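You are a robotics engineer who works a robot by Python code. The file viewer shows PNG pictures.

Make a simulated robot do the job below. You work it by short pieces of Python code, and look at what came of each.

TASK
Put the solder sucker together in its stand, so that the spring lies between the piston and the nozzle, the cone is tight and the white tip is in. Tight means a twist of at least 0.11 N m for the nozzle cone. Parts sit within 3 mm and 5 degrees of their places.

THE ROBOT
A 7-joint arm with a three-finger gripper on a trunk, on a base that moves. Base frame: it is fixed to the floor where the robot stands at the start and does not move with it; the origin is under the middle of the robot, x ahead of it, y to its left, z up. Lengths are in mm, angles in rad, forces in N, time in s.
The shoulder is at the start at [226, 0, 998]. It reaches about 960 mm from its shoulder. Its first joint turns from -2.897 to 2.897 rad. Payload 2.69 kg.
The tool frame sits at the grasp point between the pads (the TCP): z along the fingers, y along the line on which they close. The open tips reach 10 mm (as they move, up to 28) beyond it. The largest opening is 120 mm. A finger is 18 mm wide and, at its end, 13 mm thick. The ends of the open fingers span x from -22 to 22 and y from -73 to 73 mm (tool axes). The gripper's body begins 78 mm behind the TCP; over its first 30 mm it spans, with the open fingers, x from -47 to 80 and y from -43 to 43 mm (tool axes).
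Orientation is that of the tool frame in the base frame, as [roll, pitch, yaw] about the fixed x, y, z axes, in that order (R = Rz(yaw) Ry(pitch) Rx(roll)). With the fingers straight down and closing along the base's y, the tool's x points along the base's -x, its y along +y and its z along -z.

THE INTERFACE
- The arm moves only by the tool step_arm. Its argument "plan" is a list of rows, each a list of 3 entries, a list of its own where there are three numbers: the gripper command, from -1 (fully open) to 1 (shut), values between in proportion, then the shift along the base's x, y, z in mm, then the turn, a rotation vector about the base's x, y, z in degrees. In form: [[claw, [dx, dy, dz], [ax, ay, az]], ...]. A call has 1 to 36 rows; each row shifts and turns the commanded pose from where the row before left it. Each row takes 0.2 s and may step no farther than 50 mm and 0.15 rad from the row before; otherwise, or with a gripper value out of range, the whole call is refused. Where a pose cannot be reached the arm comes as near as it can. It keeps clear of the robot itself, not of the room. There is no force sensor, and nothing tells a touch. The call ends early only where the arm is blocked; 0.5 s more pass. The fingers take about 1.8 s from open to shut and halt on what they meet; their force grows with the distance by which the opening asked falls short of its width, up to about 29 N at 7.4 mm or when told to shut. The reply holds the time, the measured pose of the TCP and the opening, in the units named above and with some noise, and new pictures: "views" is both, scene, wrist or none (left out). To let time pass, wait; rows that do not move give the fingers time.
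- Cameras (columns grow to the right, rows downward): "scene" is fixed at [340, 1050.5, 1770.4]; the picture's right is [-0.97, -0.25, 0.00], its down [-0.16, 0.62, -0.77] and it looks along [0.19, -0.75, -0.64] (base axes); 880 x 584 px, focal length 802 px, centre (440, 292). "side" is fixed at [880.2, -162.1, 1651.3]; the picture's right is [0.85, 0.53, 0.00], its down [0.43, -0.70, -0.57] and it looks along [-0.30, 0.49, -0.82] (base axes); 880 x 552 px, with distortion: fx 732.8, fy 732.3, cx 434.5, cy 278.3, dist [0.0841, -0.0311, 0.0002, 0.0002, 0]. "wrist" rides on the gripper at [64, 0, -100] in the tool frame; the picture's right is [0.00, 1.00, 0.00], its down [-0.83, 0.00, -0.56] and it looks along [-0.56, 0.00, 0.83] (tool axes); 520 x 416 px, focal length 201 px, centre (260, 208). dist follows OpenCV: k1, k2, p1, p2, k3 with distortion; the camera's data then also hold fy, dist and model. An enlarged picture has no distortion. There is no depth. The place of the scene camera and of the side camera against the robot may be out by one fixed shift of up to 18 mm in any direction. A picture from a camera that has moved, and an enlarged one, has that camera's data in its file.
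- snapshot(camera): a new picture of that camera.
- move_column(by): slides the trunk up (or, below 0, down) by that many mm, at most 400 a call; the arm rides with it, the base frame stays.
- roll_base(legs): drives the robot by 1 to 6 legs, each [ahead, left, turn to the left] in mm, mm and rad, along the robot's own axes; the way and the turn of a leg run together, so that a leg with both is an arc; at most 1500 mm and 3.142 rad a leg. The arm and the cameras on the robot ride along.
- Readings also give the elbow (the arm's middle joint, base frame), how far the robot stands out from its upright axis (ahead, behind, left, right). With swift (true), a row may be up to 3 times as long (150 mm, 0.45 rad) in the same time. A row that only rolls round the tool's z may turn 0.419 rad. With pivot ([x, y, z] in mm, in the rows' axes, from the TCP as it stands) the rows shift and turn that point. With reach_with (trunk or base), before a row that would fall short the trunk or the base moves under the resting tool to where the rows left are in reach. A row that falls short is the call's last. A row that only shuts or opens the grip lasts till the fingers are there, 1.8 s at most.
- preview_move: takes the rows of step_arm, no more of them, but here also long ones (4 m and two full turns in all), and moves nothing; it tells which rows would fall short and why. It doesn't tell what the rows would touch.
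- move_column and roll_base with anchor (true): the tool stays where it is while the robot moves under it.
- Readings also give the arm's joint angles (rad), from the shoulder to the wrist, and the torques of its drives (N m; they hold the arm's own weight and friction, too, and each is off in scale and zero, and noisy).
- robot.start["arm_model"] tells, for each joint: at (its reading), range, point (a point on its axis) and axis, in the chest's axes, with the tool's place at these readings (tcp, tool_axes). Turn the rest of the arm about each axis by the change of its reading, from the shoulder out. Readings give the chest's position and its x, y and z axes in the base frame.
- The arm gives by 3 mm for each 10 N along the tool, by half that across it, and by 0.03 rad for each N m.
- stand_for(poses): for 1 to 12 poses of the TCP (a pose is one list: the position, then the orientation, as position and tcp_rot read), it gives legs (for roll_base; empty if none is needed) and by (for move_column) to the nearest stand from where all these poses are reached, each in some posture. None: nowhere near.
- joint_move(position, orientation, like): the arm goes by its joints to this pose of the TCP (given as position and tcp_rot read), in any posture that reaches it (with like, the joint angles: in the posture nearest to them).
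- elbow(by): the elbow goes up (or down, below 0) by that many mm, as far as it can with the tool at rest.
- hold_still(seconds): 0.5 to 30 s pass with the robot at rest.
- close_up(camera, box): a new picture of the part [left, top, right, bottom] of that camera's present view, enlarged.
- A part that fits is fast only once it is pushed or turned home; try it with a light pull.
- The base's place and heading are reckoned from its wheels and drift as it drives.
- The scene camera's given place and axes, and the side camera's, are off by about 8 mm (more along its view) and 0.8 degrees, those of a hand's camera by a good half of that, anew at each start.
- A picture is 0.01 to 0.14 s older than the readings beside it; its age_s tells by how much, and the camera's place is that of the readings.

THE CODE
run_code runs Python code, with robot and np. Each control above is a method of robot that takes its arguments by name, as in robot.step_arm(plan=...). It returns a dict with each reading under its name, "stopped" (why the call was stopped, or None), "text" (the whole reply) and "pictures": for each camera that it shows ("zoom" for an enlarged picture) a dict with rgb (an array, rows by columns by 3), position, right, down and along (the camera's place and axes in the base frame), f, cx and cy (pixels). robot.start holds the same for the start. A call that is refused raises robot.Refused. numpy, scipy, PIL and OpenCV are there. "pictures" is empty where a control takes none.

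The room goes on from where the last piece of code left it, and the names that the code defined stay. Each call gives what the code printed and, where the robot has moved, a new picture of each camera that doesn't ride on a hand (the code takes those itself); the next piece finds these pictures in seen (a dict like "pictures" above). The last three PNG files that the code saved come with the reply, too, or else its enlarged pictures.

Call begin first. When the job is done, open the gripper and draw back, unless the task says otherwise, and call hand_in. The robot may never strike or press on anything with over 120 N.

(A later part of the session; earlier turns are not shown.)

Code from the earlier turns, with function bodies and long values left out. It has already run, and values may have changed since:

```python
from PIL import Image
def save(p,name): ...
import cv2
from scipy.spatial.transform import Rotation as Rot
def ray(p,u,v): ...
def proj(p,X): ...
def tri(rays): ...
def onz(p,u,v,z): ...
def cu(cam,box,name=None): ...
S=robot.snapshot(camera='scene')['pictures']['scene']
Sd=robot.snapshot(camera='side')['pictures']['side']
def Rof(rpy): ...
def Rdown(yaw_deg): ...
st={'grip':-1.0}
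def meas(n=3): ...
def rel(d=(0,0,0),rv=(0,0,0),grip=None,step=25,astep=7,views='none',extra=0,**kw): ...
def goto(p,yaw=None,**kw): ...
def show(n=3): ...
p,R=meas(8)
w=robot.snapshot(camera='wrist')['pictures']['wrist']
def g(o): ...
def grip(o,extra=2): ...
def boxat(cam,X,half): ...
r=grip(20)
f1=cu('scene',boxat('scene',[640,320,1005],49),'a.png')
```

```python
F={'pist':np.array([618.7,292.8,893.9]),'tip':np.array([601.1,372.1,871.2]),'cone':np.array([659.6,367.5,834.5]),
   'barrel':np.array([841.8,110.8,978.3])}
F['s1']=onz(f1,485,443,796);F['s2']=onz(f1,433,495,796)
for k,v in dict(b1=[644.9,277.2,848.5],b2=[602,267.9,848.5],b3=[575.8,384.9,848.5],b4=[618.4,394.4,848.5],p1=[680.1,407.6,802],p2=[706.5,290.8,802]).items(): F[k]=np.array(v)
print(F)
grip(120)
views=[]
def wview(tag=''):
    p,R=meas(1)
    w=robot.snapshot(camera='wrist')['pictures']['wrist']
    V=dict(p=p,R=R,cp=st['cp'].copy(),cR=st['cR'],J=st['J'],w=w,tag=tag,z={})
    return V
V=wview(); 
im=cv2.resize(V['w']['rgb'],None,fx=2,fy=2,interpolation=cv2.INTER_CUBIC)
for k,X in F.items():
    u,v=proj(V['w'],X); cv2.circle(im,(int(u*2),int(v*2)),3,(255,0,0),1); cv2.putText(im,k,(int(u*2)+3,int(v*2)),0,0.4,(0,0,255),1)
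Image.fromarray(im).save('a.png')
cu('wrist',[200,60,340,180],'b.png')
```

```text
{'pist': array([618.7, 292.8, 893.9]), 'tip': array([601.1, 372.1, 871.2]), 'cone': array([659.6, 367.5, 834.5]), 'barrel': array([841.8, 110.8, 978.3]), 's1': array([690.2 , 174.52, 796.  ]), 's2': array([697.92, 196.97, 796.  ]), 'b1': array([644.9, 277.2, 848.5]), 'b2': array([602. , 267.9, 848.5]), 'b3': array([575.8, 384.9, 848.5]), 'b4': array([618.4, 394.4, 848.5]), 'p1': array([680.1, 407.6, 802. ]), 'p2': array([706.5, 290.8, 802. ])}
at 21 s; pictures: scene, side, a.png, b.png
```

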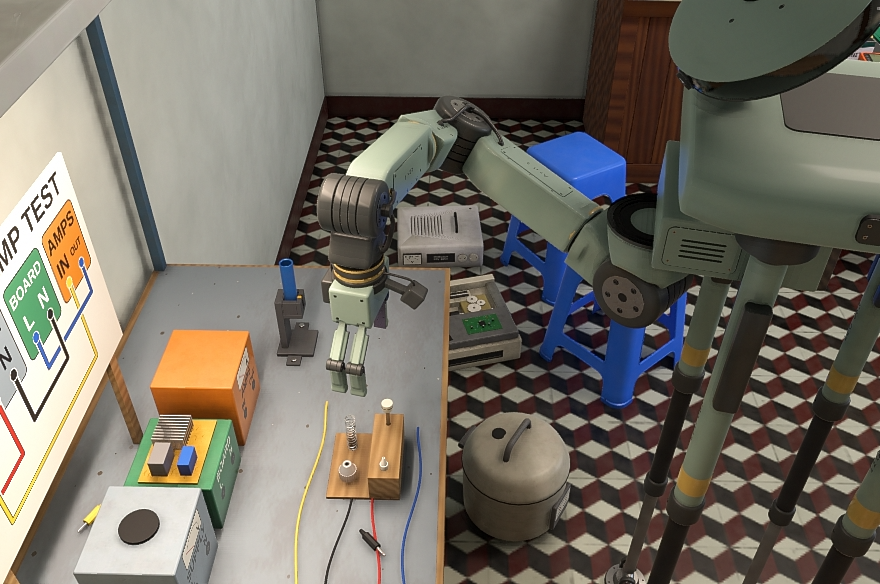

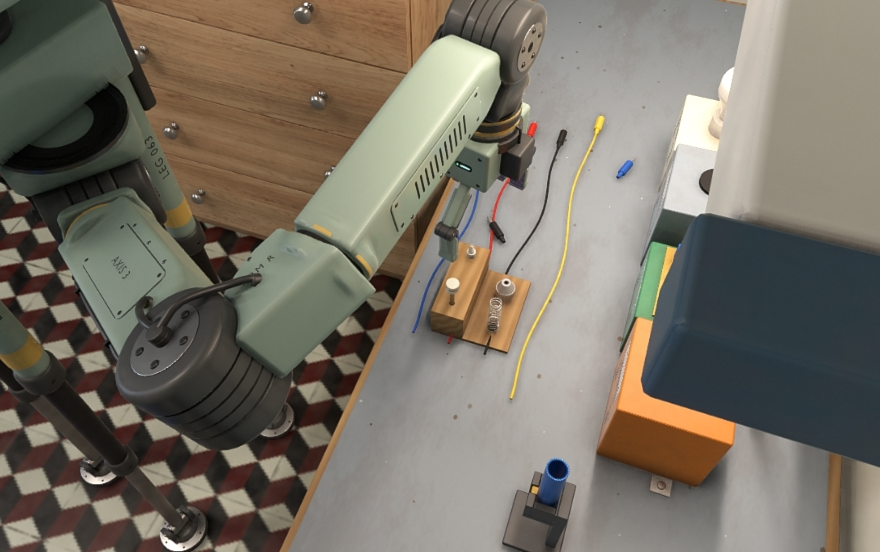

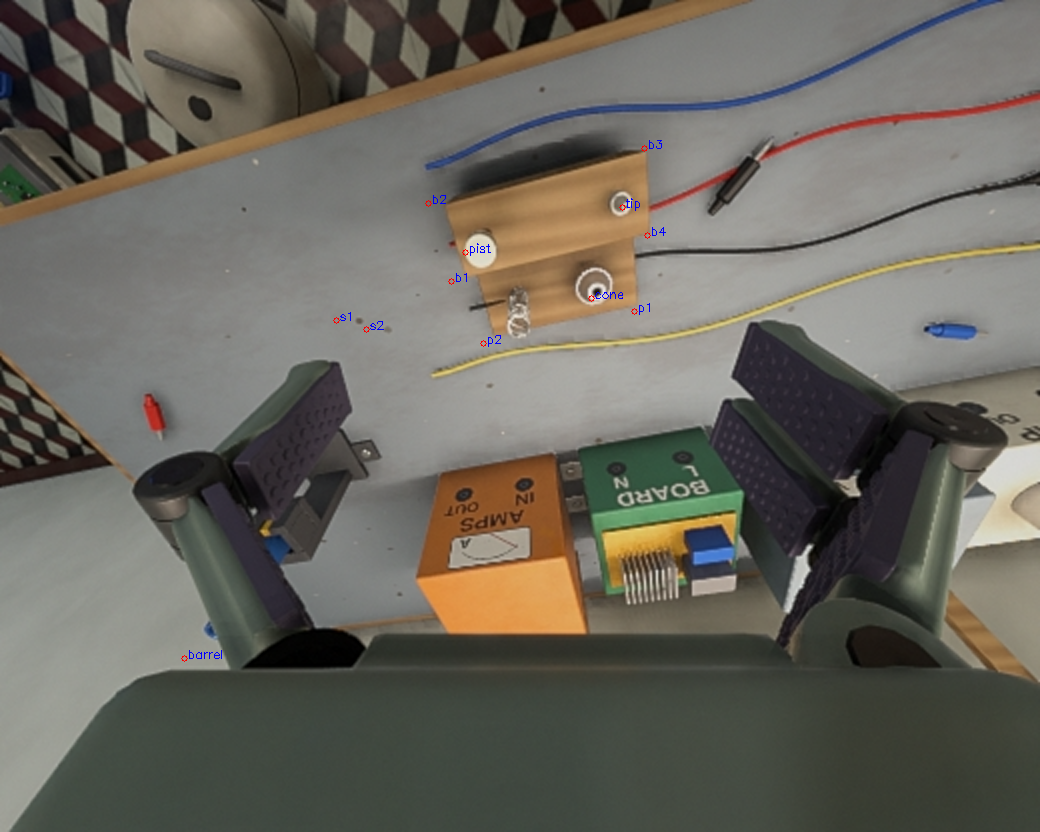

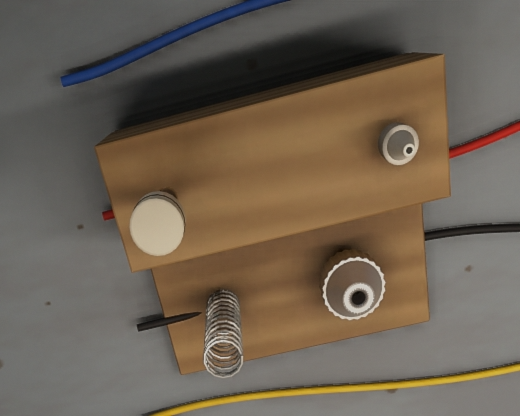

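```python
import time
def mosaic(k=4,rows=(0,1,2),cols=None):
    W,H=520,416; M=np.zeros((H*k,W*k,3),np.uint8); base=None
    for j in rows:
        for i in (cols or range(k)):
            z=robot.close_up(camera='wrist',box=[W*i/k,H*j/k,W*(i+1)/k,H*(j+1)/k])['pictures']['zoom']
            M[H*j:H*(j+1),W*i:W*(i+1)]=z['rgb']
            if base is None: base=dict(z); base['cx']=z['cx']+W*i; base['cy']=z['cy']+H*j
    base['rgb']=M
    return base
t=time.time(); V=wview('v0'); V['m']=mosaic(); print(time.time()-t,{k:v for k,v in V['m'].items() if k!='rgb'})
views=[V]
Image.fromarray(V['m']['rgb']).save('a.png')
```

```text
6.665850400924683 {'position': array([ 575.5,  319.5, 1102.7]), 'right': array([-0.,  1., -0.]), 'down': array([0.83, 0.  , 0.56]), 'along': array([ 0.56,  0.  , -0.83]), 'f': 803.4, 'cx': 1040.0, 'cy': 832.0, 'age_s': 0.018}
at 22 s; pictures: scene, side
```

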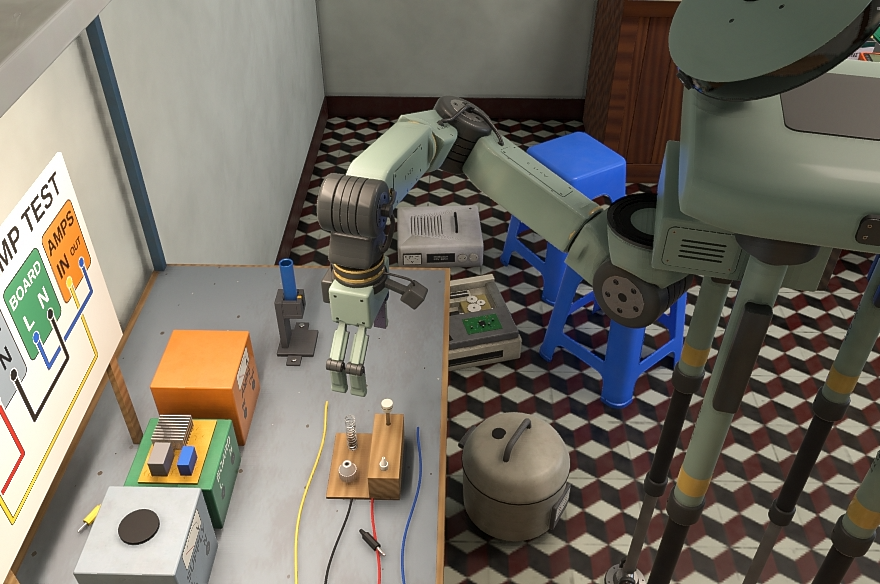

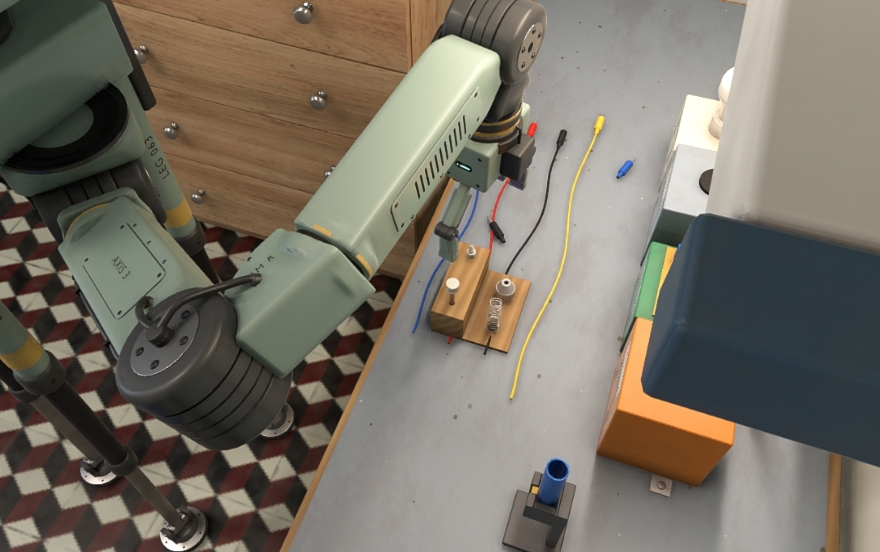

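```python
def gotoR(p,R,**kw):
    return rel(np.array(p,float)-st['cp'],(R*st['cR'].inv()).as_rotvec(degrees=True),**kw)
def addview(tag):
    V=wview(tag); V['m']=mosaic()
    V['sc']=cu('scene',boxat('scene',V['p']+[0,0,40],73)); V['sd']=cu('side',boxat('side',V['p']+[0,0,30],69))
    views.append(V); print(tag,V['p'],V['cp'],(V['R']*V['cR'].inv()).as_rotvec(degrees=True),V['J'])
for i,(x,y,z,yaw) in enumerate([(640,335,935,0),(585,335,935,0),(625,300,940,55),(630,370,940,-45),(640,350,940,-90),(640,330,940,-135),(645,330,940,-180)]):
    goto([x,y,z],yaw,astep=8); addview('h%d'%i)
```

```text
h0 [637.3 332.6 936.2] [640. 335. 935.] [-0.03 -0.06 -0.09] [ 0.47  1.81 -1.32  2.02 -1.25  1.68 -1.54]
h1 [583.7 334.6 934.5] [585. 335. 935.] [-0.09  0.06 -0.15] [ 0.46  1.83 -1.29  2.16 -1.2   1.66 -1.39]
h2 [624.8 300.3 940.9] [625. 300. 940.] [ 0.13  0.09 -0.08] [ 0.55  1.73 -1.25  2.11 -1.26  1.76 -2.48]
h3 [630.  370.6 939.5] [630. 370. 940.] [-0.23  0.06  0.16] [ 0.38  1.92 -1.4   1.96 -1.19  1.59 -0.74]
h4 [639.4 350.9 939.4] [640. 350. 940.] [ 0.06  0.15 -0.16] [ 0.43  1.89 -1.38  1.97 -1.2   1.61  0.02]
h5 [640.7 329.2 940. ] [640. 330. 940.] [0.19 0.11 0.15] [ 0.5   1.93 -1.39  2.02 -1.17  1.57  0.76]
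h6 [645.1 332.7 939.8] [645. 330. 940.] [0.09 0.   0.06] [ 0.5   1.92 -1.38  2.   -1.18  1.59  1.54]
at 37 s; pictures: scene, side, 195_zoom.png, 196_zoom.png, 197_zoom.png
```

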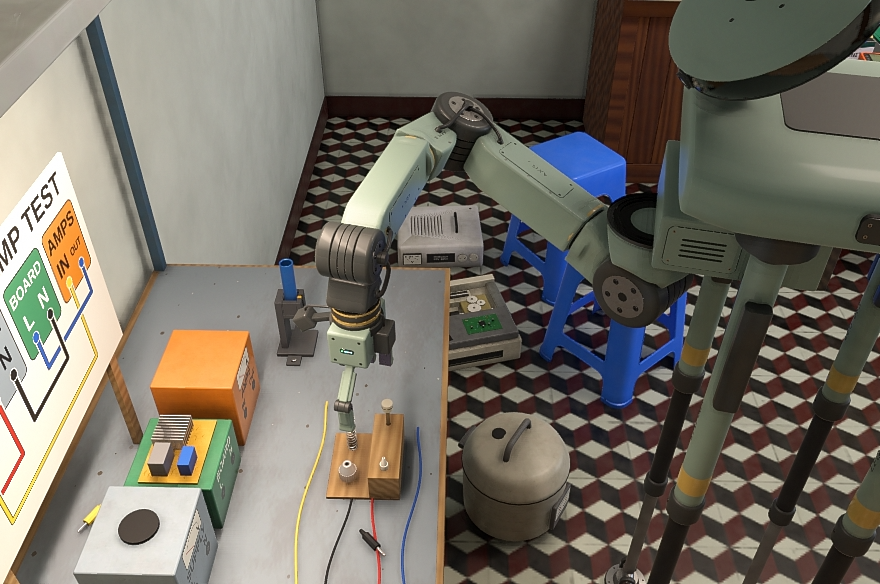

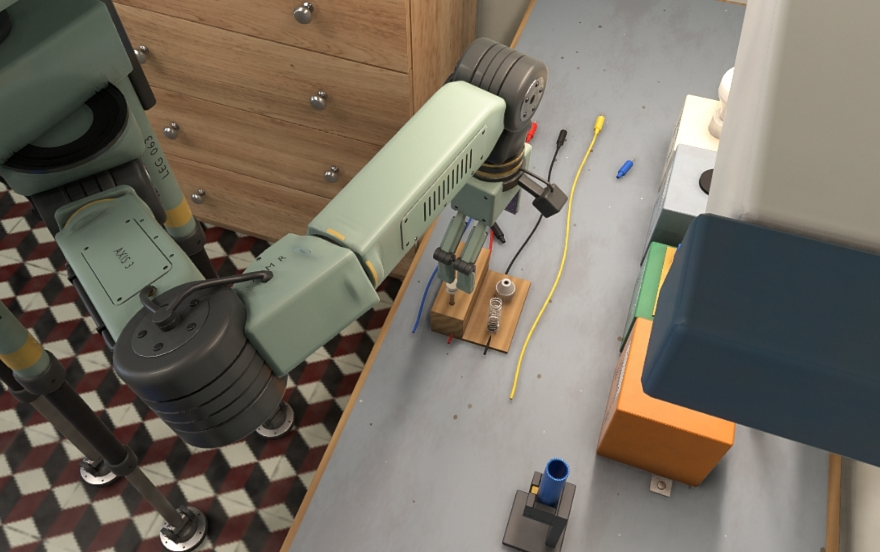

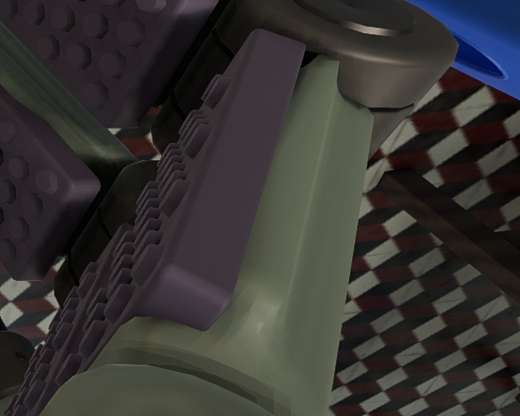

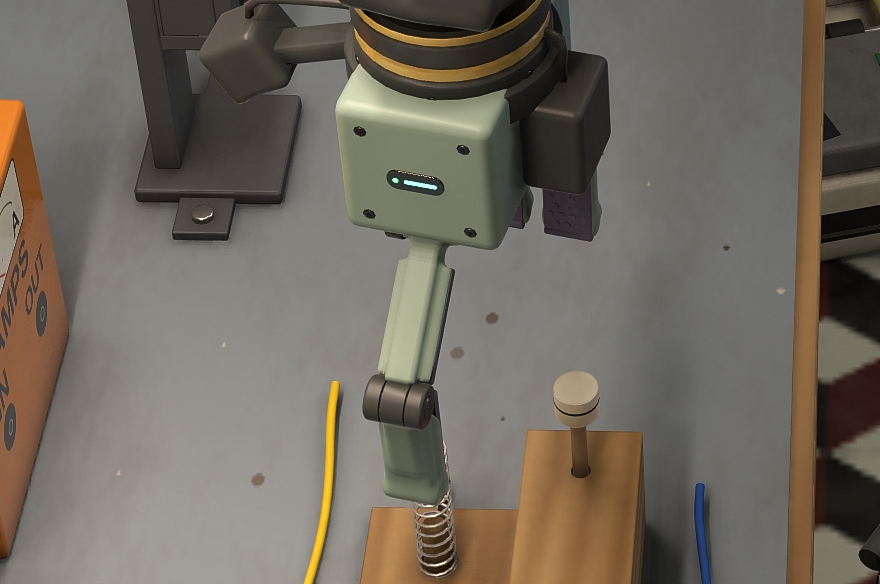

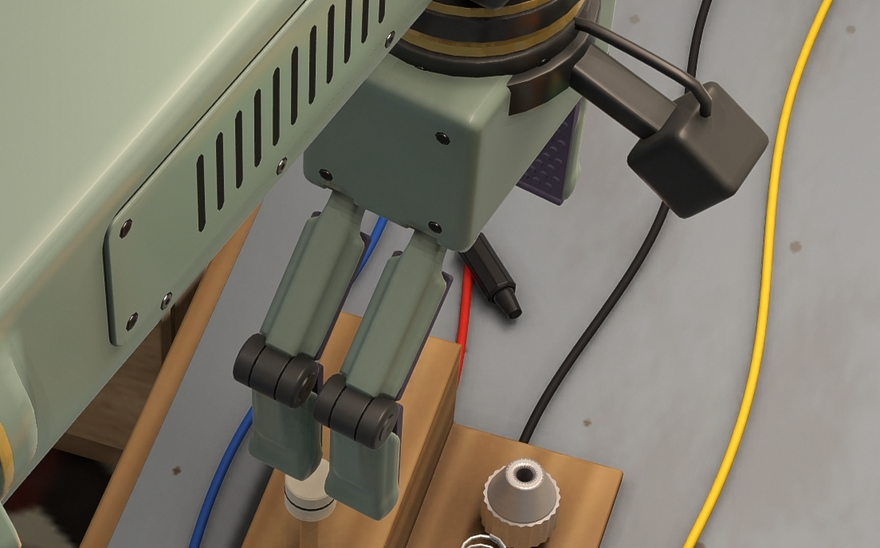

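```python
goto([645,330,960],-90,astep=8)
goto([640,330,960],0,astep=8)
for i,(x,y,z,rv) in enumerate([(620,335,945,(0,18,0)),(640,335,945,(0,-20,0)),(635,335,955,(18,0,0)),(635,335,955,(-18,0,0))]):
    gotoR([x,y,z],Rot.from_rotvec(rv,degrees=True)*Rdown(0)); addview('t%d'%i)
goto([700,230,1040],0); addview('m0')
for i,(x,y,z,yaw) in enumerate([(790,120,1035,0),(842,120,1030,0),(842,120,1030,55),(842,120,1030,-60),(842,120,1030,-120),(842,120,1030,-180)]):
    goto([x,y,z],yaw,astep=8); addview('s%d'%i)
save(views[-1]['w'],'a.png')
```

```text
t0 [621.1 336.3 947. ] [620. 335. 945.] [-0.03 -0.12  0.04] [ 0.43  1.79 -1.36  1.85 -0.98  1.73 -1.63]
t1 [640.2 335.2 946.8] [640. 335. 945.] [ 0.25 -0.11 -0.12] [ 0.49  1.94 -1.32  2.22 -1.48  1.6  -1.36]
t2 [634.8 335.3 955.6] [635. 335. 955.] [ 0.2  -0.06  0.32] [ 0.64  1.68 -1.2   2.13 -1.27  1.5  -1.59]
t3 [634.8 334.9 956.7] [635. 335. 955.] [0.09 0.11 0.09] [ 0.27  1.96 -1.45  1.86 -1.15  1.88 -1.52]
m0 [ 699.1  229.5 1041. ] [ 700.  230. 1040.] [0.03 0.06 0.09] [ 0.69  1.9  -1.15  1.82 -1.12  1.86 -1.87]
s0 [ 787.7  120.6 1035.5] [ 790.  120. 1035.] [0.03 0.06 0.09] [ 0.81  1.89 -1.24  1.59 -1.23  1.88 -2.25]
s1 [ 840.9  122.4 1032.6] [ 842.  120. 1030.] [0.09 0.06 0.09] [ 0.7   1.89 -1.3   1.38 -1.29  1.88 -2.37]
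s2 [ 838.7  123.1 1031.5] [ 842.  120. 1030.] [  0.3    0.16 -16.46] [ 0.66  1.75 -1.15  1.39 -1.45  2.01 -3.01]
s3 [ 838.8  122.4 1030.6] [ 842.  120. 1030.] [ -0.22   0.07 -16.47] [ 0.72  1.96 -1.4   1.38 -1.21  1.8  -1.06]
s4 [ 839.8  121.6 1029.7] [ 842.  120. 1030.] [ -0.16   0.08 -16.51] [ 0.72  2.02 -1.46  1.38 -1.15  1.75 -0.04]
s5 [ 839.6  121.6 1029.6] [ 842.  120. 1030.] [  0.05   0.17 -16.67] [ 0.73  2.02 -1.46  1.38 -1.15  1.75  1.02]
at 67 s; pictures: scene, side, a.png
```

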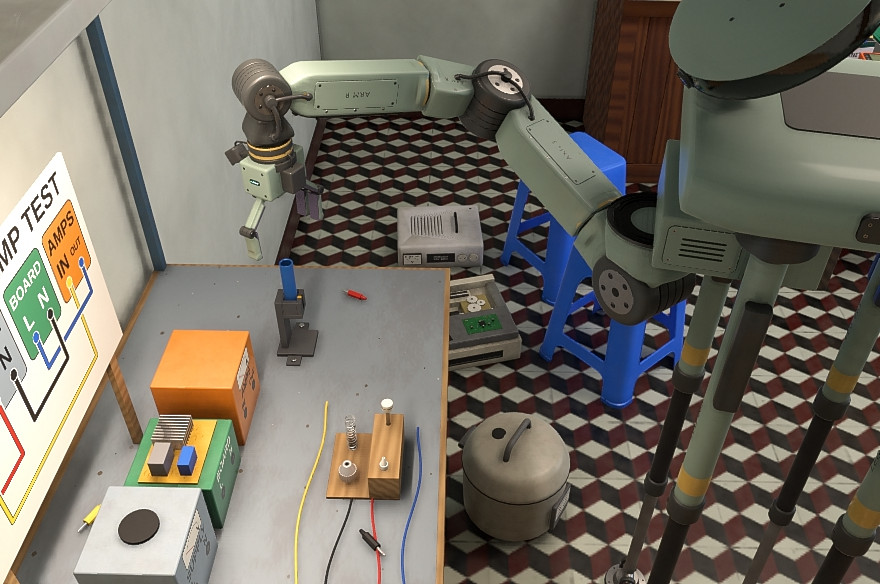

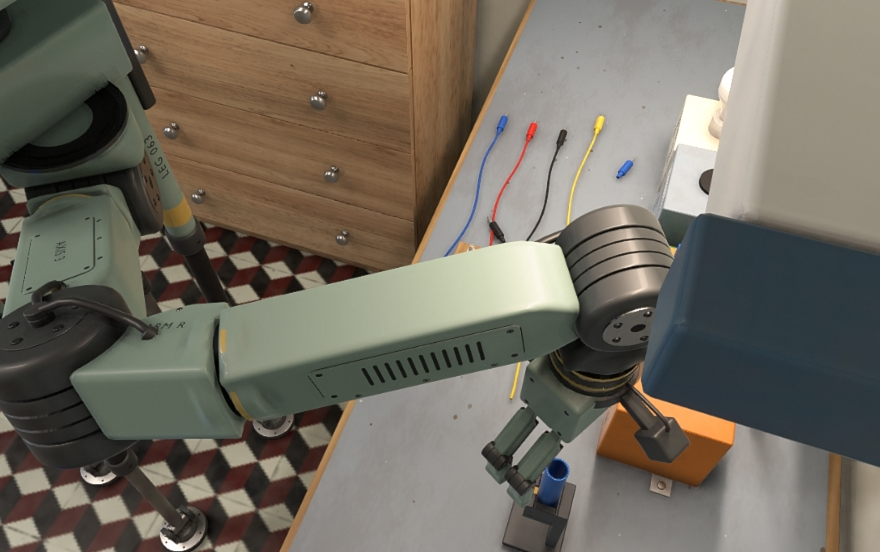

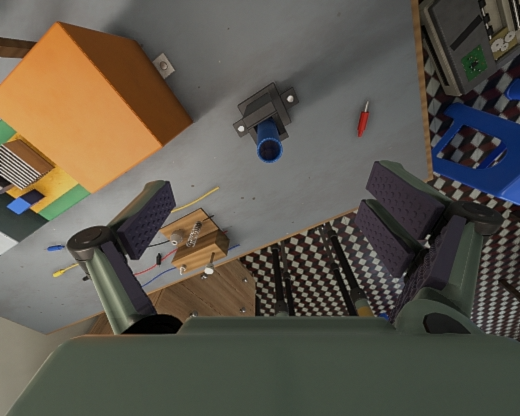

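```python
st['cR']=Rot.from_euler('z',-16.5,degrees=True)*st['cR']
print(st['last']['text'])
print([v['tag'] for v in views])
def crop(V,box,name):
    Image.fromarray(V['m']['rgb'][box[1]:box[3],box[0]:box[2]]).save(name)
crop(views[1],[500,200,1500,1000],'a.png')
crop(views[7],[500,200,1500,1000],'b.png')
crop(views[14],[500,200,1500,1000],'c.png')
```

```text
clock: 67.0
position: [839.6, 121.6, 1029.6]
tcp_rot: [3.142, 0.003, -0.291]
opening: 119.9
joint angles: [0.726, 2.016, -1.463, 1.382, -1.145, 1.751, 1.016]
joint torques: [-0.56, 18.88, 8.51, -4.08, 0.08, 0.2, 0.06]
elbow: [555.6, -86.5, 1184.6]
trunk travel left (down, up): [-605.0, 8.0]
robot x, y, heading: [65.5, 98.3, 0.003]
stands out: [863.0, 306.0, 306.0, 306.0]
chest position: [189.2, 100.2, 1028.4]
chest axes: [[1.0, 0.0046, 0.0], [-0.0046, 1.0, 0.0], [0.0, 0.0, 1.0]]
['v0', 'h0', 'h1', 'h2', 'h3', 'h4', 'h5', 'h6', 't0', 't1', 't2', 't3', 'm0', 's0', 's1', 's2', 's3', 's4', 's5']
at 67 s; pictures: a.png, b.png, c.png
```

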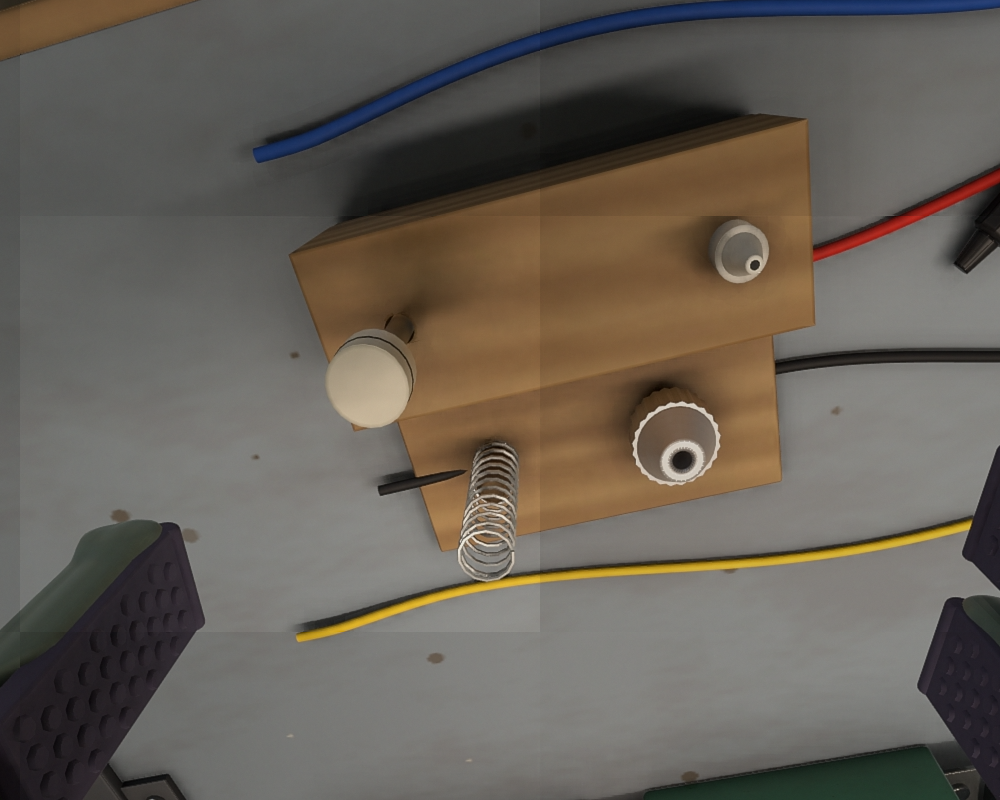

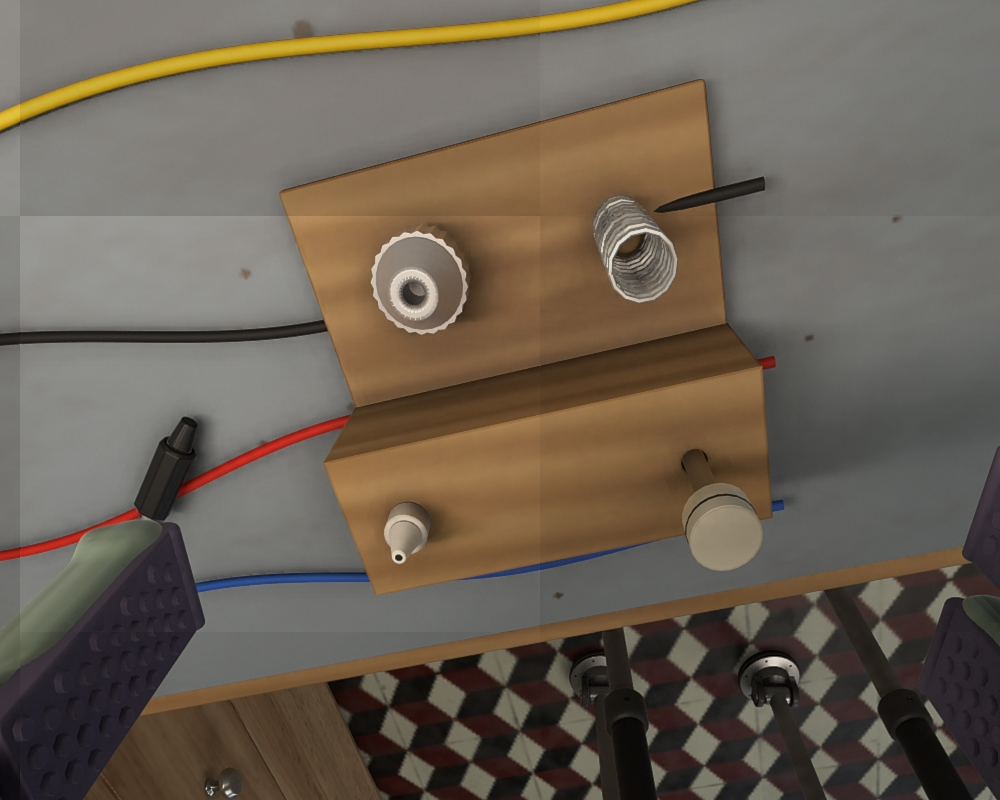

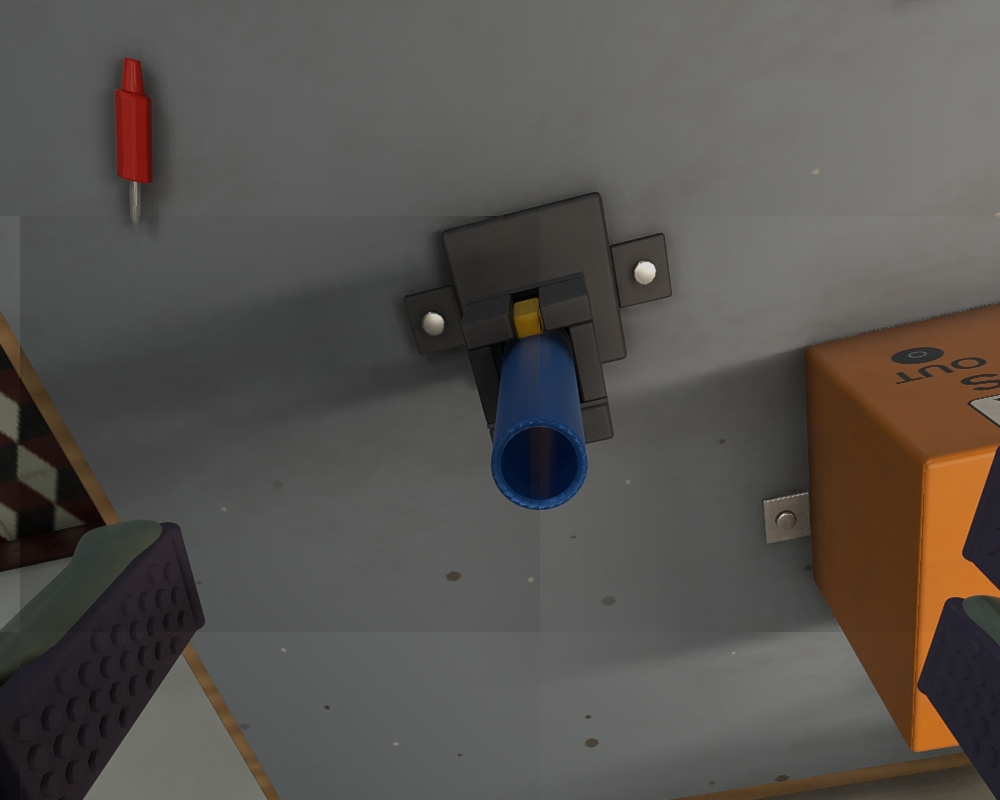

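```python
from scipy.optimize import least_squares
from scipy import ndimage as ndi
# nominal wrist camera in tool frame
w0=views[0]['m']; Rt=views[0]['R']
Cn=np.array([64,0,-100.]); 
al=np.array([-64,0,96.]);al/=np.linalg.norm(al)
print(Rt.inv().apply(w0['position']-views[0]['p']),Rt.inv().apply(w0['along']),al)
for V in views[:4]: print(V['R'].inv().apply(V['m']['position']-V['p']),np.round(V['R'].inv().apply(V['m']['along'])*1000))
Rn=np.array([[0,1,0],np.cross(al,[0,1,0]),al]).T  # columns right, down, along in tool
print(Rn)
cal={'C':Cn.copy(),'R':Rot.from_matrix(Rn)}
def wcam(p,R,pic,cal_=None):
    c=cal_ or cal; M=(R*c['R']).as_matrix()
    d={k:v for k,v in pic.items()}; d.update(position=p+R.apply(c['C']),right=M[:,0],down=M[:,1],along=M[:,2]); return d
man={1:dict(pist=(369,385),tip=(755,265),cone=(682,460),b2=(290,255),b3=(806,120),b4=(815,324),p1=(781,481),p2=(443,551),sa=(294,355),sb=(256,457),sc=(836,411),sd=(436,658),s1=(120,516),se=(689,776),sf=(529,131)),
 7:dict(pist=(725,537),tip=(399,557),cone=(413,293),b1=(762,366),b4=(325,461),b3=(377,595),p1=(280,192),p2=(704,80),sa=(809,338),sb=(896,218),sc=(245,273),sf=(558,595))}
for k in man[1]:
    if k in man[7]:
        print(k,*tri([ray(wcam(views[i]['cp'],views[i]['cR'],views[i]['m']),man[i][k][0]+500,man[i][k][1]+200) for i in (1,7)]))
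```

```text
[  64.9    -0.36 -101.16] [-0.56  0.    0.83] [-0.55  0.    0.83]
[  64.9    -0.36 -101.16] [-555.    4.  832.]
[  62.9     1.34 -100.16] [-555.    4.  832.]
[  66.1    -0.13 -102.23] [-557.    7.  830.]
[  63.07    1.48 -102.56] [-556.    3.  831.]
[[ 0.   -0.83 -0.55]
 [ 1.    0.    0.  ]
 [ 0.   -0.55  0.83]]
pist [624.86 294.09 873.72] [6.54, 6.54]
tip [605.79 373.92 850.98] [6.28, 6.28]
cone [664.69 370.27 811.07] [6.27, 6.27]
b3 [580.61 386.17 829.08] [6.12, 6.12]
b4 [623.03 396.63 826.67] [6.32, 6.32]
p1 [685.51 411.32 776.83] [6.11, 6.11]
p2 [712.19 293.32 780.1 ] [6.97, 6.97]
sa [644.96 250.58 774.44] [6.18, 6.18]
sb [679.11 231.78 774.99] [6.35, 6.35]
sc [662.86 427.34 771.7 ] [5.8, 5.8]
sf [582.34 328.56 829.75] [4.05, 4.05]
at 67 s; pictures: none, as the robot has not moved
```

```python
al=np.array([-0.5558,0,0.8313]);al/=np.linalg.norm(al)
Rn=np.array([[0,1,0],np.cross(al,[0,1,0]),al]).T
cal={'C':Cn.copy(),'R':Rot.from_matrix(Rn)}
for V in views[15:]: V['cR']=Rot.from_euler('z',-16.5,degrees=True)*V['cR']
for V in views: V['p0']=(V['p']+V['cp'])/2; V['R0']=Rot.concatenate([V['R'],V['cR']]).mean(); V['pe']=V['p0'].copy();V['Re']=V['R0']
obs={}
for i in man:
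    for k,(u,v) in man[i].items():
        if k!='sf': obs[(i,k)]=np.array([u+500,v+200.])
X={}
def BA(obs,X,sp=0.8,sr=0.12,verbose=True):
    ks=sorted(X); vi=sorted({i for i,k in obs}); O=[(i,k) for (i,k) in obs if k in X]
    def unpack(x):
        c={'C':Cn+x[:3],'R':Rot.from_rotvec(x[3:6],degrees=True)*Rot.from_matrix(Rn)}
        P=x[6:6+3*len(ks)].reshape(-1,3); D=x[6+3*len(ks):].reshape(-1,6); return c,P,D
    kid={k:j for j,k in enumerate(ks)}; vid={i:j for j,i in enumerate(vi)}
    ok=np.array([kid[k] for i,k in O]); ov=np.array([vid[i] for i,k in O]); uv=np.array([obs[o] for o in O])
    P0=np.array([views[i]['p0'] for i in vi]); R0=Rot.concatenate([views[i]['R0'] for i in vi])
    def res(x):
        c,P,D=unpack(x); R=Rot.from_rotvec(D[:,3:],degrees=True)*R0; pos=P0+D[:,:3]+R.apply(c['C']); Rc=R*c['R']
        q=Rc[ov].inv().apply(P[ok]-pos[ov]); e=np.c_[1040+803.4*q[:,0]/q[:,2],832+803.4*q[:,1]/q[:,2]]-uv
        return np.r_[e.ravel()/0.5,x[:3]/4,x[3:6]/0.5,(D[:,:3]/sp).ravel(),(D[:,3:]/sr).ravel()]
    x0=np.r_[cal['C']-Cn,(cal['R']*Rot.from_matrix(Rn).inv()).as_rotvec(degrees=True),np.array([X[k] for k in ks]).ravel(),np.zeros(6*len(vi))]
    s=least_squares(res,x0,loss='soft_l1',f_scale=2); c,P,D=unpack(s.x); cal.update(c)
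    for k in ks: X[k]=P[kid[k]]
    for i in vi: views[i]['pe']=views[i]['p0']+D[vid[i],:3]; views[i]['Re']=Rot.from_rotvec(D[vid[i],3:],degrees=True)*views[i]['R0']
    e=res(s.x)[:2*len(O)].reshape(-1,2)*0.5
    if verbose: print('cam',s.x[:6],'rms',np.sqrt((e**2).mean()),len(O))
    return {o:ee for o,ee in zip(O,e)}
def vc(i): return wcam(views[i]['pe'],views[i]['Re'],views[i]['m'])
for k in man[1]:
    if k in man[7] and k!='sf': X[k]=tri([ray(vc(i),*obs[(i,k)]) for i in (1,7)])[0]
E=BA(obs,X)
print(X)
zt=np.mean([X[k][2] for k in('sa','sb','sc')])
for k in ('sd','s1','se'): X[k]=onz(vc(1),*obs[(1,k)],zt)
for k,uv in dict(ta=(453,576),tb=(608,601),tc=(722,441),td=(591,742),te=(574,537),tf=(327,707),wa=(815,172),wb=(530,579),wc=(628,482)).items():
    X[k]=onz(vc(14),uv[0]+500,uv[1]+200,zt)
X['sf']=onz(vc(7),558+500,595+200,zt)
X['barrel']=onz(vc(14),539+500,464+200,zt+182)
X['b1']=onz(vc(7),762+500,366+200,X['b4'][2]);X['b2']=onz(vc(1),790,455,X['b4'][2])
def montage(idx,keys,h=24,name='a.png',sc=1):
    rows=[]
    for i in idx:
        c=vc(i); row=[]
        for k in keys:
            u,v=proj(c,X[k]); t=np.zeros((2*h*sc,2*h*sc,3),np.uint8)
            if h<u<2080-h and h<v<1248-h and (X[k]-c['position'])@c['along']>0:
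                u0,v0=int(u)-h,int(v)-h; t=cv2.resize(c['rgb'][v0:v0+2*h,u0:u0+2*h],None,fx=sc,fy=sc,interpolation=cv2.INTER_CUBIC)
                cv2.circle(t,(int((u-u0)*sc),int((v-v0)*sc)),1,(255,0,0),-1)
                if (i,k) in obs: uu,vv=obs[(i,k)]; cv2.circle(t,(int((uu-u0)*sc),int((vv-v0)*sc)),1,(0,255,0),-1)
            t[0,:]=255;t[:,0]=255
            row.append(t)
        rows.append(np.hstack(row))
    Image.fromarray(np.vstack(rows)).save(name)
keys=list(X); print(keys)
montage(range(19),keys,h=22)
```

```text
cam [-0.01 -5.66  0.   -0.18 -0.48  0.09] rms 0.28129948432807955 20
{'pist': array([623.82, 294.51, 876.1 ]), 'tip': array([606.1 , 373.76, 853.39]), 'cone': array([664.17, 369.56, 816.86]), 'b3': array([581.18, 385.85, 831.98]), 'b4': array([623.47, 395.92, 830.6 ]), 'p1': array([684.32, 408.85, 786.17]), 'p2': array([710.12, 294.03, 786.15]), 'sa': array([643.75, 252.36, 780.78]), 'sb': array([677.29, 233.47, 780.25]), 'sc': array([662.48, 424.57, 780.74])}
['pist', 'tip', 'cone', 'b3', 'b4', 'p1', 'p2', 'sa', 'sb', 'sc', 'sd', 's1', 'se', 'ta', 'tb', 'tc', 'td', 'te', 'tf', 'wa', 'wb', 'wc', 'sf', 'barrel', 'b1', 'b2']
at 67 s; pictures: a.png
```

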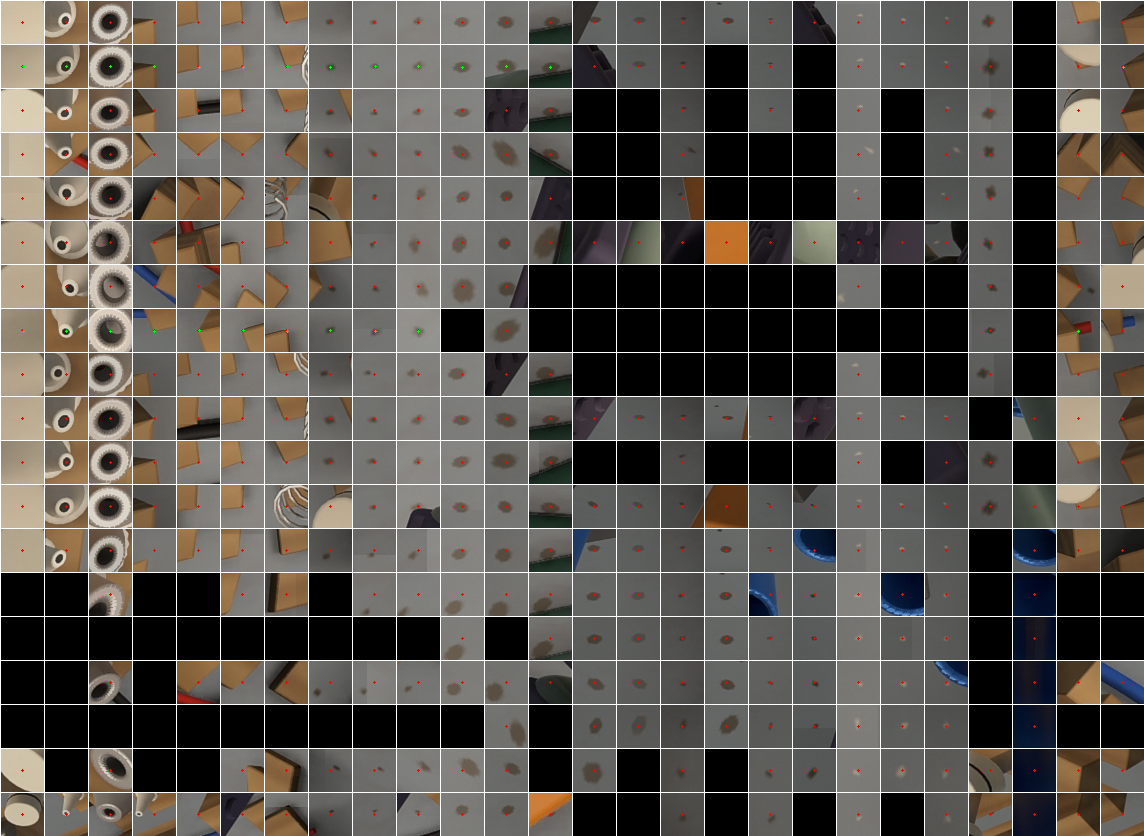

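```python
def blob(img,u,v,h=24,dark=True,maxd=16,thr=6):
    H,W=img.shape[:2]; u0,v0=int(u)-h,int(v)-h
    if u0<0 or v0<0 or u0+2*h>W or v0+2*h>H: return None
    t=img[v0:v0+2*h,u0:u0+2*h].astype(float); b=t[...,2]
    yy,xx=np.mgrid[:2*h,:2*h]; bd=(xx<3)|(yy<3)|(xx>2*h-4)|(yy>2*h-4)
    Aa=np.c_[np.ones(bd.sum()),xx[bd],yy[bd]]; co=np.linalg.lstsq(Aa,b[bd],rcond=None)[0]
    if np.std(b[bd]-Aa@co)>2.6 or np.abs(t[bd][:,0].mean()-t[bd][:,2].mean())>14: return None
    d=(co[0]+co[1]*xx+co[2]*yy-b)*(1 if dark else -1); d=ndi.gaussian_filter(d,0.8)
    if d.max()<thr: return None
    lab,n=ndi.label(d>0.5*d.max()); m=lab==lab.flat[d.argmax()]
    if (m&bd).any(): return None
    wgt=np.clip(d-0.35*d.max(),0,0.3*d.max())*ndi.binary_dilation(m,iterations=2)
    c=np.array([(xx*wgt).sum(),(yy*wgt).sum()])/wgt.sum()+[u0+0.5,v0+0.5]
    return c if np.linalg.norm(c-[u,v])<maxd else None
spots=[k for k in X if k[0] in 'stw' and k not in('tip','se')]
def seam(u,v,h): return min(u%520,520-u%520)<h or min(v%416,416-v%416)<h
for o in list(obs): obs[o]=obs[o]+0.5
for it in range(2):
  for i in range(len(views)):
    c=vc(i)
    for k in spots:
        u,v=proj(c,X[k])
        if (X[k]-c['position'])@c['along']<=0 or v>1220: continue
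        for h in (24,14):
            b=blob(c['rgb'],u,v,h=h,dark=k[0]!='w',maxd=24 if it==0 else 8)
            if b is not None: obs[(i,k)]=b; break
  X.pop('se',None); Xb=X.pop('barrel',None) if 'barrel' in X else Xb
  E=BA(obs,X)
  print([(o,np.round(e,1)) for o,e in E.items() if np.linalg.norm(e)>1.5])
for i,V in enumerate(views): print(V['tag'],sum(1 for o in obs if o[0]==i),'vs cmd',V['pe']-V['cp'],'vs meas',V['pe']-V['p'],'rot vs cmd',(V['Re']*V['cR'].inv()).as_rotvec(degrees=True),'vs meas',(V['Re']*V['R'].inv()).as_rotvec(degrees=True))
print(X)
```

```text
cam [ 0.45 -6.09 -1.61 -0.17 -0.38 -0.34] rms 0.11974723944949762 180
[]
cam [ 0.41 -6.14 -1.6  -0.18 -0.37 -0.34] rms 0.11549690120387877 192
[]
v0 13 vs cmd [ 0.95 -0.33  1.3 ] vs meas [ 0.45 -0.03 -0.3 ] rot vs cmd [-0.02  0.   -0.13] vs meas [ 0.02  0.06 -0.04]
h0 21 vs cmd [-1.25 -1.75  0.6 ] vs meas [ 1.45  0.65 -0.6 ] rot vs cmd [-0.01  0.   -0.14] vs meas [ 0.02  0.06 -0.05]
h1 8 vs cmd [-2.   -0.63 -0.31] vs meas [-0.7  -0.23  0.19] rot vs cmd [-0.07  0.05 -0.13] vs meas [ 0.02 -0.01  0.02]
h2 10 vs cmd [-0.18  0.24  0.57] vs meas [ 0.02 -0.06 -0.33] rot vs cmd [ 0.04  0.   -0.09] vs meas [-0.1  -0.09 -0.01]
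h3 7 vs cmd [ 0.37 -0.89 -0.8 ] vs meas [ 0.37 -1.49 -0.3 ] rot vs cmd [-0.2   0.02  0.13] vs meas [ 0.03 -0.05 -0.03]
h4 5 vs cmd [ 0.28  0.61 -0.59] vs meas [ 0.88 -0.29  0.01] rot vs cmd [ 0.04  0.07 -0.11] vs meas [-0.01 -0.08  0.05]
h5 5 vs cmd [ 0.16 -0.03 -0.06] vs meas [-0.54  0.77 -0.06] rot vs cmd [0.13 0.05 0.2 ] vs meas [-0.06 -0.06  0.05]
h6 13 vs cmd [-0.01  1.3  -0.46] vs meas [-0.11 -1.4  -0.26] rot vs cmd [0.05 0.02 0.15] vs meas [-0.04  0.02  0.09]
t0 6 vs cmd [0.65 2.02 1.15] vs meas [-0.45  0.72 -0.85] rot vs cmd [ 0.01 -0.1   0.07] vs meas [0.04 0.02 0.02]
t1 11 vs cmd [0.02 0.47 0.46] vs meas [-0.18  0.27 -1.34] rot vs cmd [ 0.16 -0.05 -0.09] vs meas [-0.08  0.07  0.02]
t2 8 vs cmd [0.06 0.05 0.02] vs meas [ 0.26 -0.25 -0.58] rot vs cmd [ 0.13 -0.03  0.2 ] vs meas [-0.07  0.02 -0.12]
t3 11 vs cmd [ 0.06 -0.21  0.82] vs meas [ 0.26 -0.11 -0.88] rot vs cmd [0.05 0.06 0.16] vs meas [-0.04 -0.05  0.07]
m0 12 vs cmd [-0.35 -0.29  1.47] vs meas [0.55 0.21 0.47] rot vs cmd [0.07 0.04 0.07] vs meas [ 0.04 -0.02 -0.02]
s0 11 vs cmd [-1.85  0.51  0.46] vs meas [ 0.45 -0.09 -0.04] rot vs cmd [0.07 0.06 0.07] vs meas [ 0.03  0.01 -0.02]
s1 10 vs cmd [-0.59  1.19  1.89] vs meas [ 0.51 -1.21 -0.71] rot vs cmd [0.07 0.02 0.07] vs meas [-0.02 -0.04 -0.03]
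s2 14 vs cmd [-1.93  1.65  1.13] vs meas [ 1.37 -1.45 -0.37] rot vs cmd [0.14 0.06 0.03] vs meas [-0.19 -0.05 -0.01]
s3 10 vs cmd [-1.6   0.77 -0.02] vs meas [ 1.6  -1.63 -0.62] rot vs cmd [-0.15  0.07 -0.05] vs meas [ 0.05 -0.03 -0.08]
s4 11 vs cmd [-0.97  1.04 -0.32] vs meas [ 1.23 -0.56 -0.02] rot vs cmd [-0.08  0.04 -0.02] vs meas [ 0.06 -0.06 -0.01]
s5 7 vs cmd [-1.09  1.08 -0.42] vs meas [ 1.31 -0.52 -0.02] rot vs cmd [ 0.05  0.08 -0.19] vs meas [-0.02 -0.08 -0.02]
{'pist': array([623.95, 293.72, 875.96]), 'tip': array([605.41, 373.6 , 852.88]), 'cone': array([664.09, 369.87, 815.74]), 'b3': array([580.07, 385.68, 831.07]), 'b4': array([622.74, 396.18, 829.72]), 'p1': array([684.18, 409.85, 784.39]), 'p2': array([711.19, 293.79, 784.42]), 'sa': array([644.43, 251.11, 778.77]), 'sb': array([678.26, 232.33, 778.78]), 'sc': array([661.89, 425.53, 778.76]), 'sd': array([762.19, 287.35, 778.83]), 's1': array([700.38, 180.19, 778.8 ]), 'ta': array([983.15,  73.8 , 779.04]), 'tb': array([997.62, 153.58, 779.02]), 'tc': array([911.11, 201.14, 778.95]), 'td': array([1095.81,  149.04,  779.09]), 'te': array([960.54, 134.3 , 778.99]), 'tf': array([1069.38,   -2.51,  779.1 ]), 'wa': array([803.03, 222.68, 778.83]), 'wb': array([985.  , 113.09, 779.  ]), 'wc': array([931.22, 159.05, 778.96]), 'sf': array([548.37, 328.41, 778.74]), 'b1': array([648.79, 277.75, 826.22]), 'b2': array([605.97, 271.6 , 839.08])}
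at 67 s; pictures: none, as the robot has not moved
```

```python
def sample(img,uv):
    return np.stack([ndi.map_coordinates(img[...,c].astype(float),[uv[...,1]-0.5,uv[...,0]-0.5],order=1,mode='nearest') for c in range(3)],-1)
def projN(p,P):
    d=P-p['position']; z=d@p['along']; return np.stack([p['cx']+p['f']*(d@p['right'])/z,p['cy']+p['f']*(d@p['down'])/z],-1)
def rim_pts(c,C,r,w=1.0,sign=0,angs=None,ch=None,n=48):
    a=np.linspace(0,2*np.pi,n,endpoint=False) if angs is None else angs
    rr=np.linspace(r-w,r+w,41)
    P=C+np.stack([np.cos(a)[:,None]*rr,np.sin(a)[:,None]*rr,0*a[:,None]*rr],-1)
    uv=projN(c,P); I=sample(c['rgb'],uv); I=ndi.gaussian_filter1d(I,1.5,axis=1,order=1)
    G=np.linalg.norm(I,axis=-1) if sign==0 else sign*(I.mean(-1) if ch is None else I@np.array(ch))
    j=G[:,3:-3].argmax(1)+3; k=np.arange(len(a))
    return uv[k,j],G[k,j]
def fit_circle(cams_pts,C,r,fixz=False,fixr=False):
    def res(x):
        out=[]
        for c,uv in cams_pts:
            d=np.outer((uv[:,0]-c['cx'])/c['f'],c['right'])+np.outer((uv[:,1]-c['cy'])/c['f'],c['down'])+c['along']
            P=c['position']+d*((x[2]-c['position'][2])/d[:,2])[:,None]
            out.append(np.hypot(P[:,0]-x[0],P[:,1]-x[1])-x[3])
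        return np.r_[np.concatenate(out)/0.1,(x[2]-C[2])*(1e3 if fixz else 0),(x[3]-r)*(1e3 if fixr else 0)]
    s=least_squares(res,np.r_[C,r],loss='cauchy'); return s.x[:3],s.x[3],np.median(np.abs(s.fun))*0.1
def fit_rim(cams,C,r,ws=(1.5,0.8,0.5),**kw):
    fz=kw.pop('fixz',False); fr=kw.pop('fixr',False)
    for w in ws:
        C,r,e=fit_circle([(c,rim_pts(c,C,r,w,**kw)[0]) for c in cams],np.array(C,float),r,fz,fr)
    return C,r,e
def draw(c,circles,C,h,sc=2):
    u,v=proj(c,C); u0,v0=int(u)-h,int(v)-h
    M=np.array([[sc,0,-u0*sc+(sc-1)/2],[0,sc,-v0*sc+(sc-1)/2]],float)
    t=cv2.warpAffine(c['rgb'],M,(2*h*sc,2*h*sc),flags=cv2.INTER_CUBIC)
    a=np.linspace(0,2*np.pi,36,endpoint=False)
    for Cc,r in circles:
        for q in projN(c,np.array(Cc)+r*np.c_[np.cos(a),np.sin(a),0*a]): cv2.circle(t,(int((q[0]-u0)*sc),int((q[1]-v0)*sc)),1,(255,0,0),-1)
    return t
hv=[vc(i) for i in (1,2,3,4,5,6,7,9,10,11)]
Pc,Pr,e=fit_rim(hv,X['pist'],8.4,sign=-1,ws=(0.8,0.5,0.4)); print('piston',Pc,Pr,e)
Cc,Cr,e=fit_rim(hv,X['cone'],3.0,sign=1,ws=(1,0.6,0.4)); print('cone hole',Cc,Cr,e)
Tc,Tr,e=fit_rim(hv,X['tip'],1.0,sign=1,ws=(0.6,0.4)); print('tip hole',Tc,Tr,e)
sv=[vc(i) for i in range(13,19)]
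Bc,Br,e=fit_rim(sv,np.array([onz(vc(14),1039,664,960)][0]),9.0,sign=1,ws=(2,1.5,0.8,0.5)); print('barrel in',Bc,Br,e)
Bo,Bro,e=fit_rim(sv,Bc,11.5,ws=(0.8,0.5),sign=-1,ch=[-1,0,1]); print('barrel out',Bo,Bro,e)
Image.fromarray(np.vstack([np.hstack([draw(c,[(Bc,Br),(Bo,Bro)],Bc,55) for c in sv[1:]]),np.hstack([draw(c,[(Pc,Pr)],Pc,55) for c in hv[:5]]),np.hstack([draw(c,[(Cc,Cr)],Cc,55) for c in hv[2:7]])])).save('a.png')
```

```text
piston [624.09 293.56 876.96] 8.354946467257951 0.07383273712292038
cone hole [664.   369.72 815.84] 2.8788879225483415 0.0594006404286509
tip hole [605.36 373.55 853.07] 0.9960663495544385 0.05716574587006773
barrel in [848.09 115.83 960.74] 8.750099386546887 0.06202886857933976
barrel out [848.03 115.85 961.33] 10.997492586751992 0.07665947801037731
at 67 s; pictures: a.png
```

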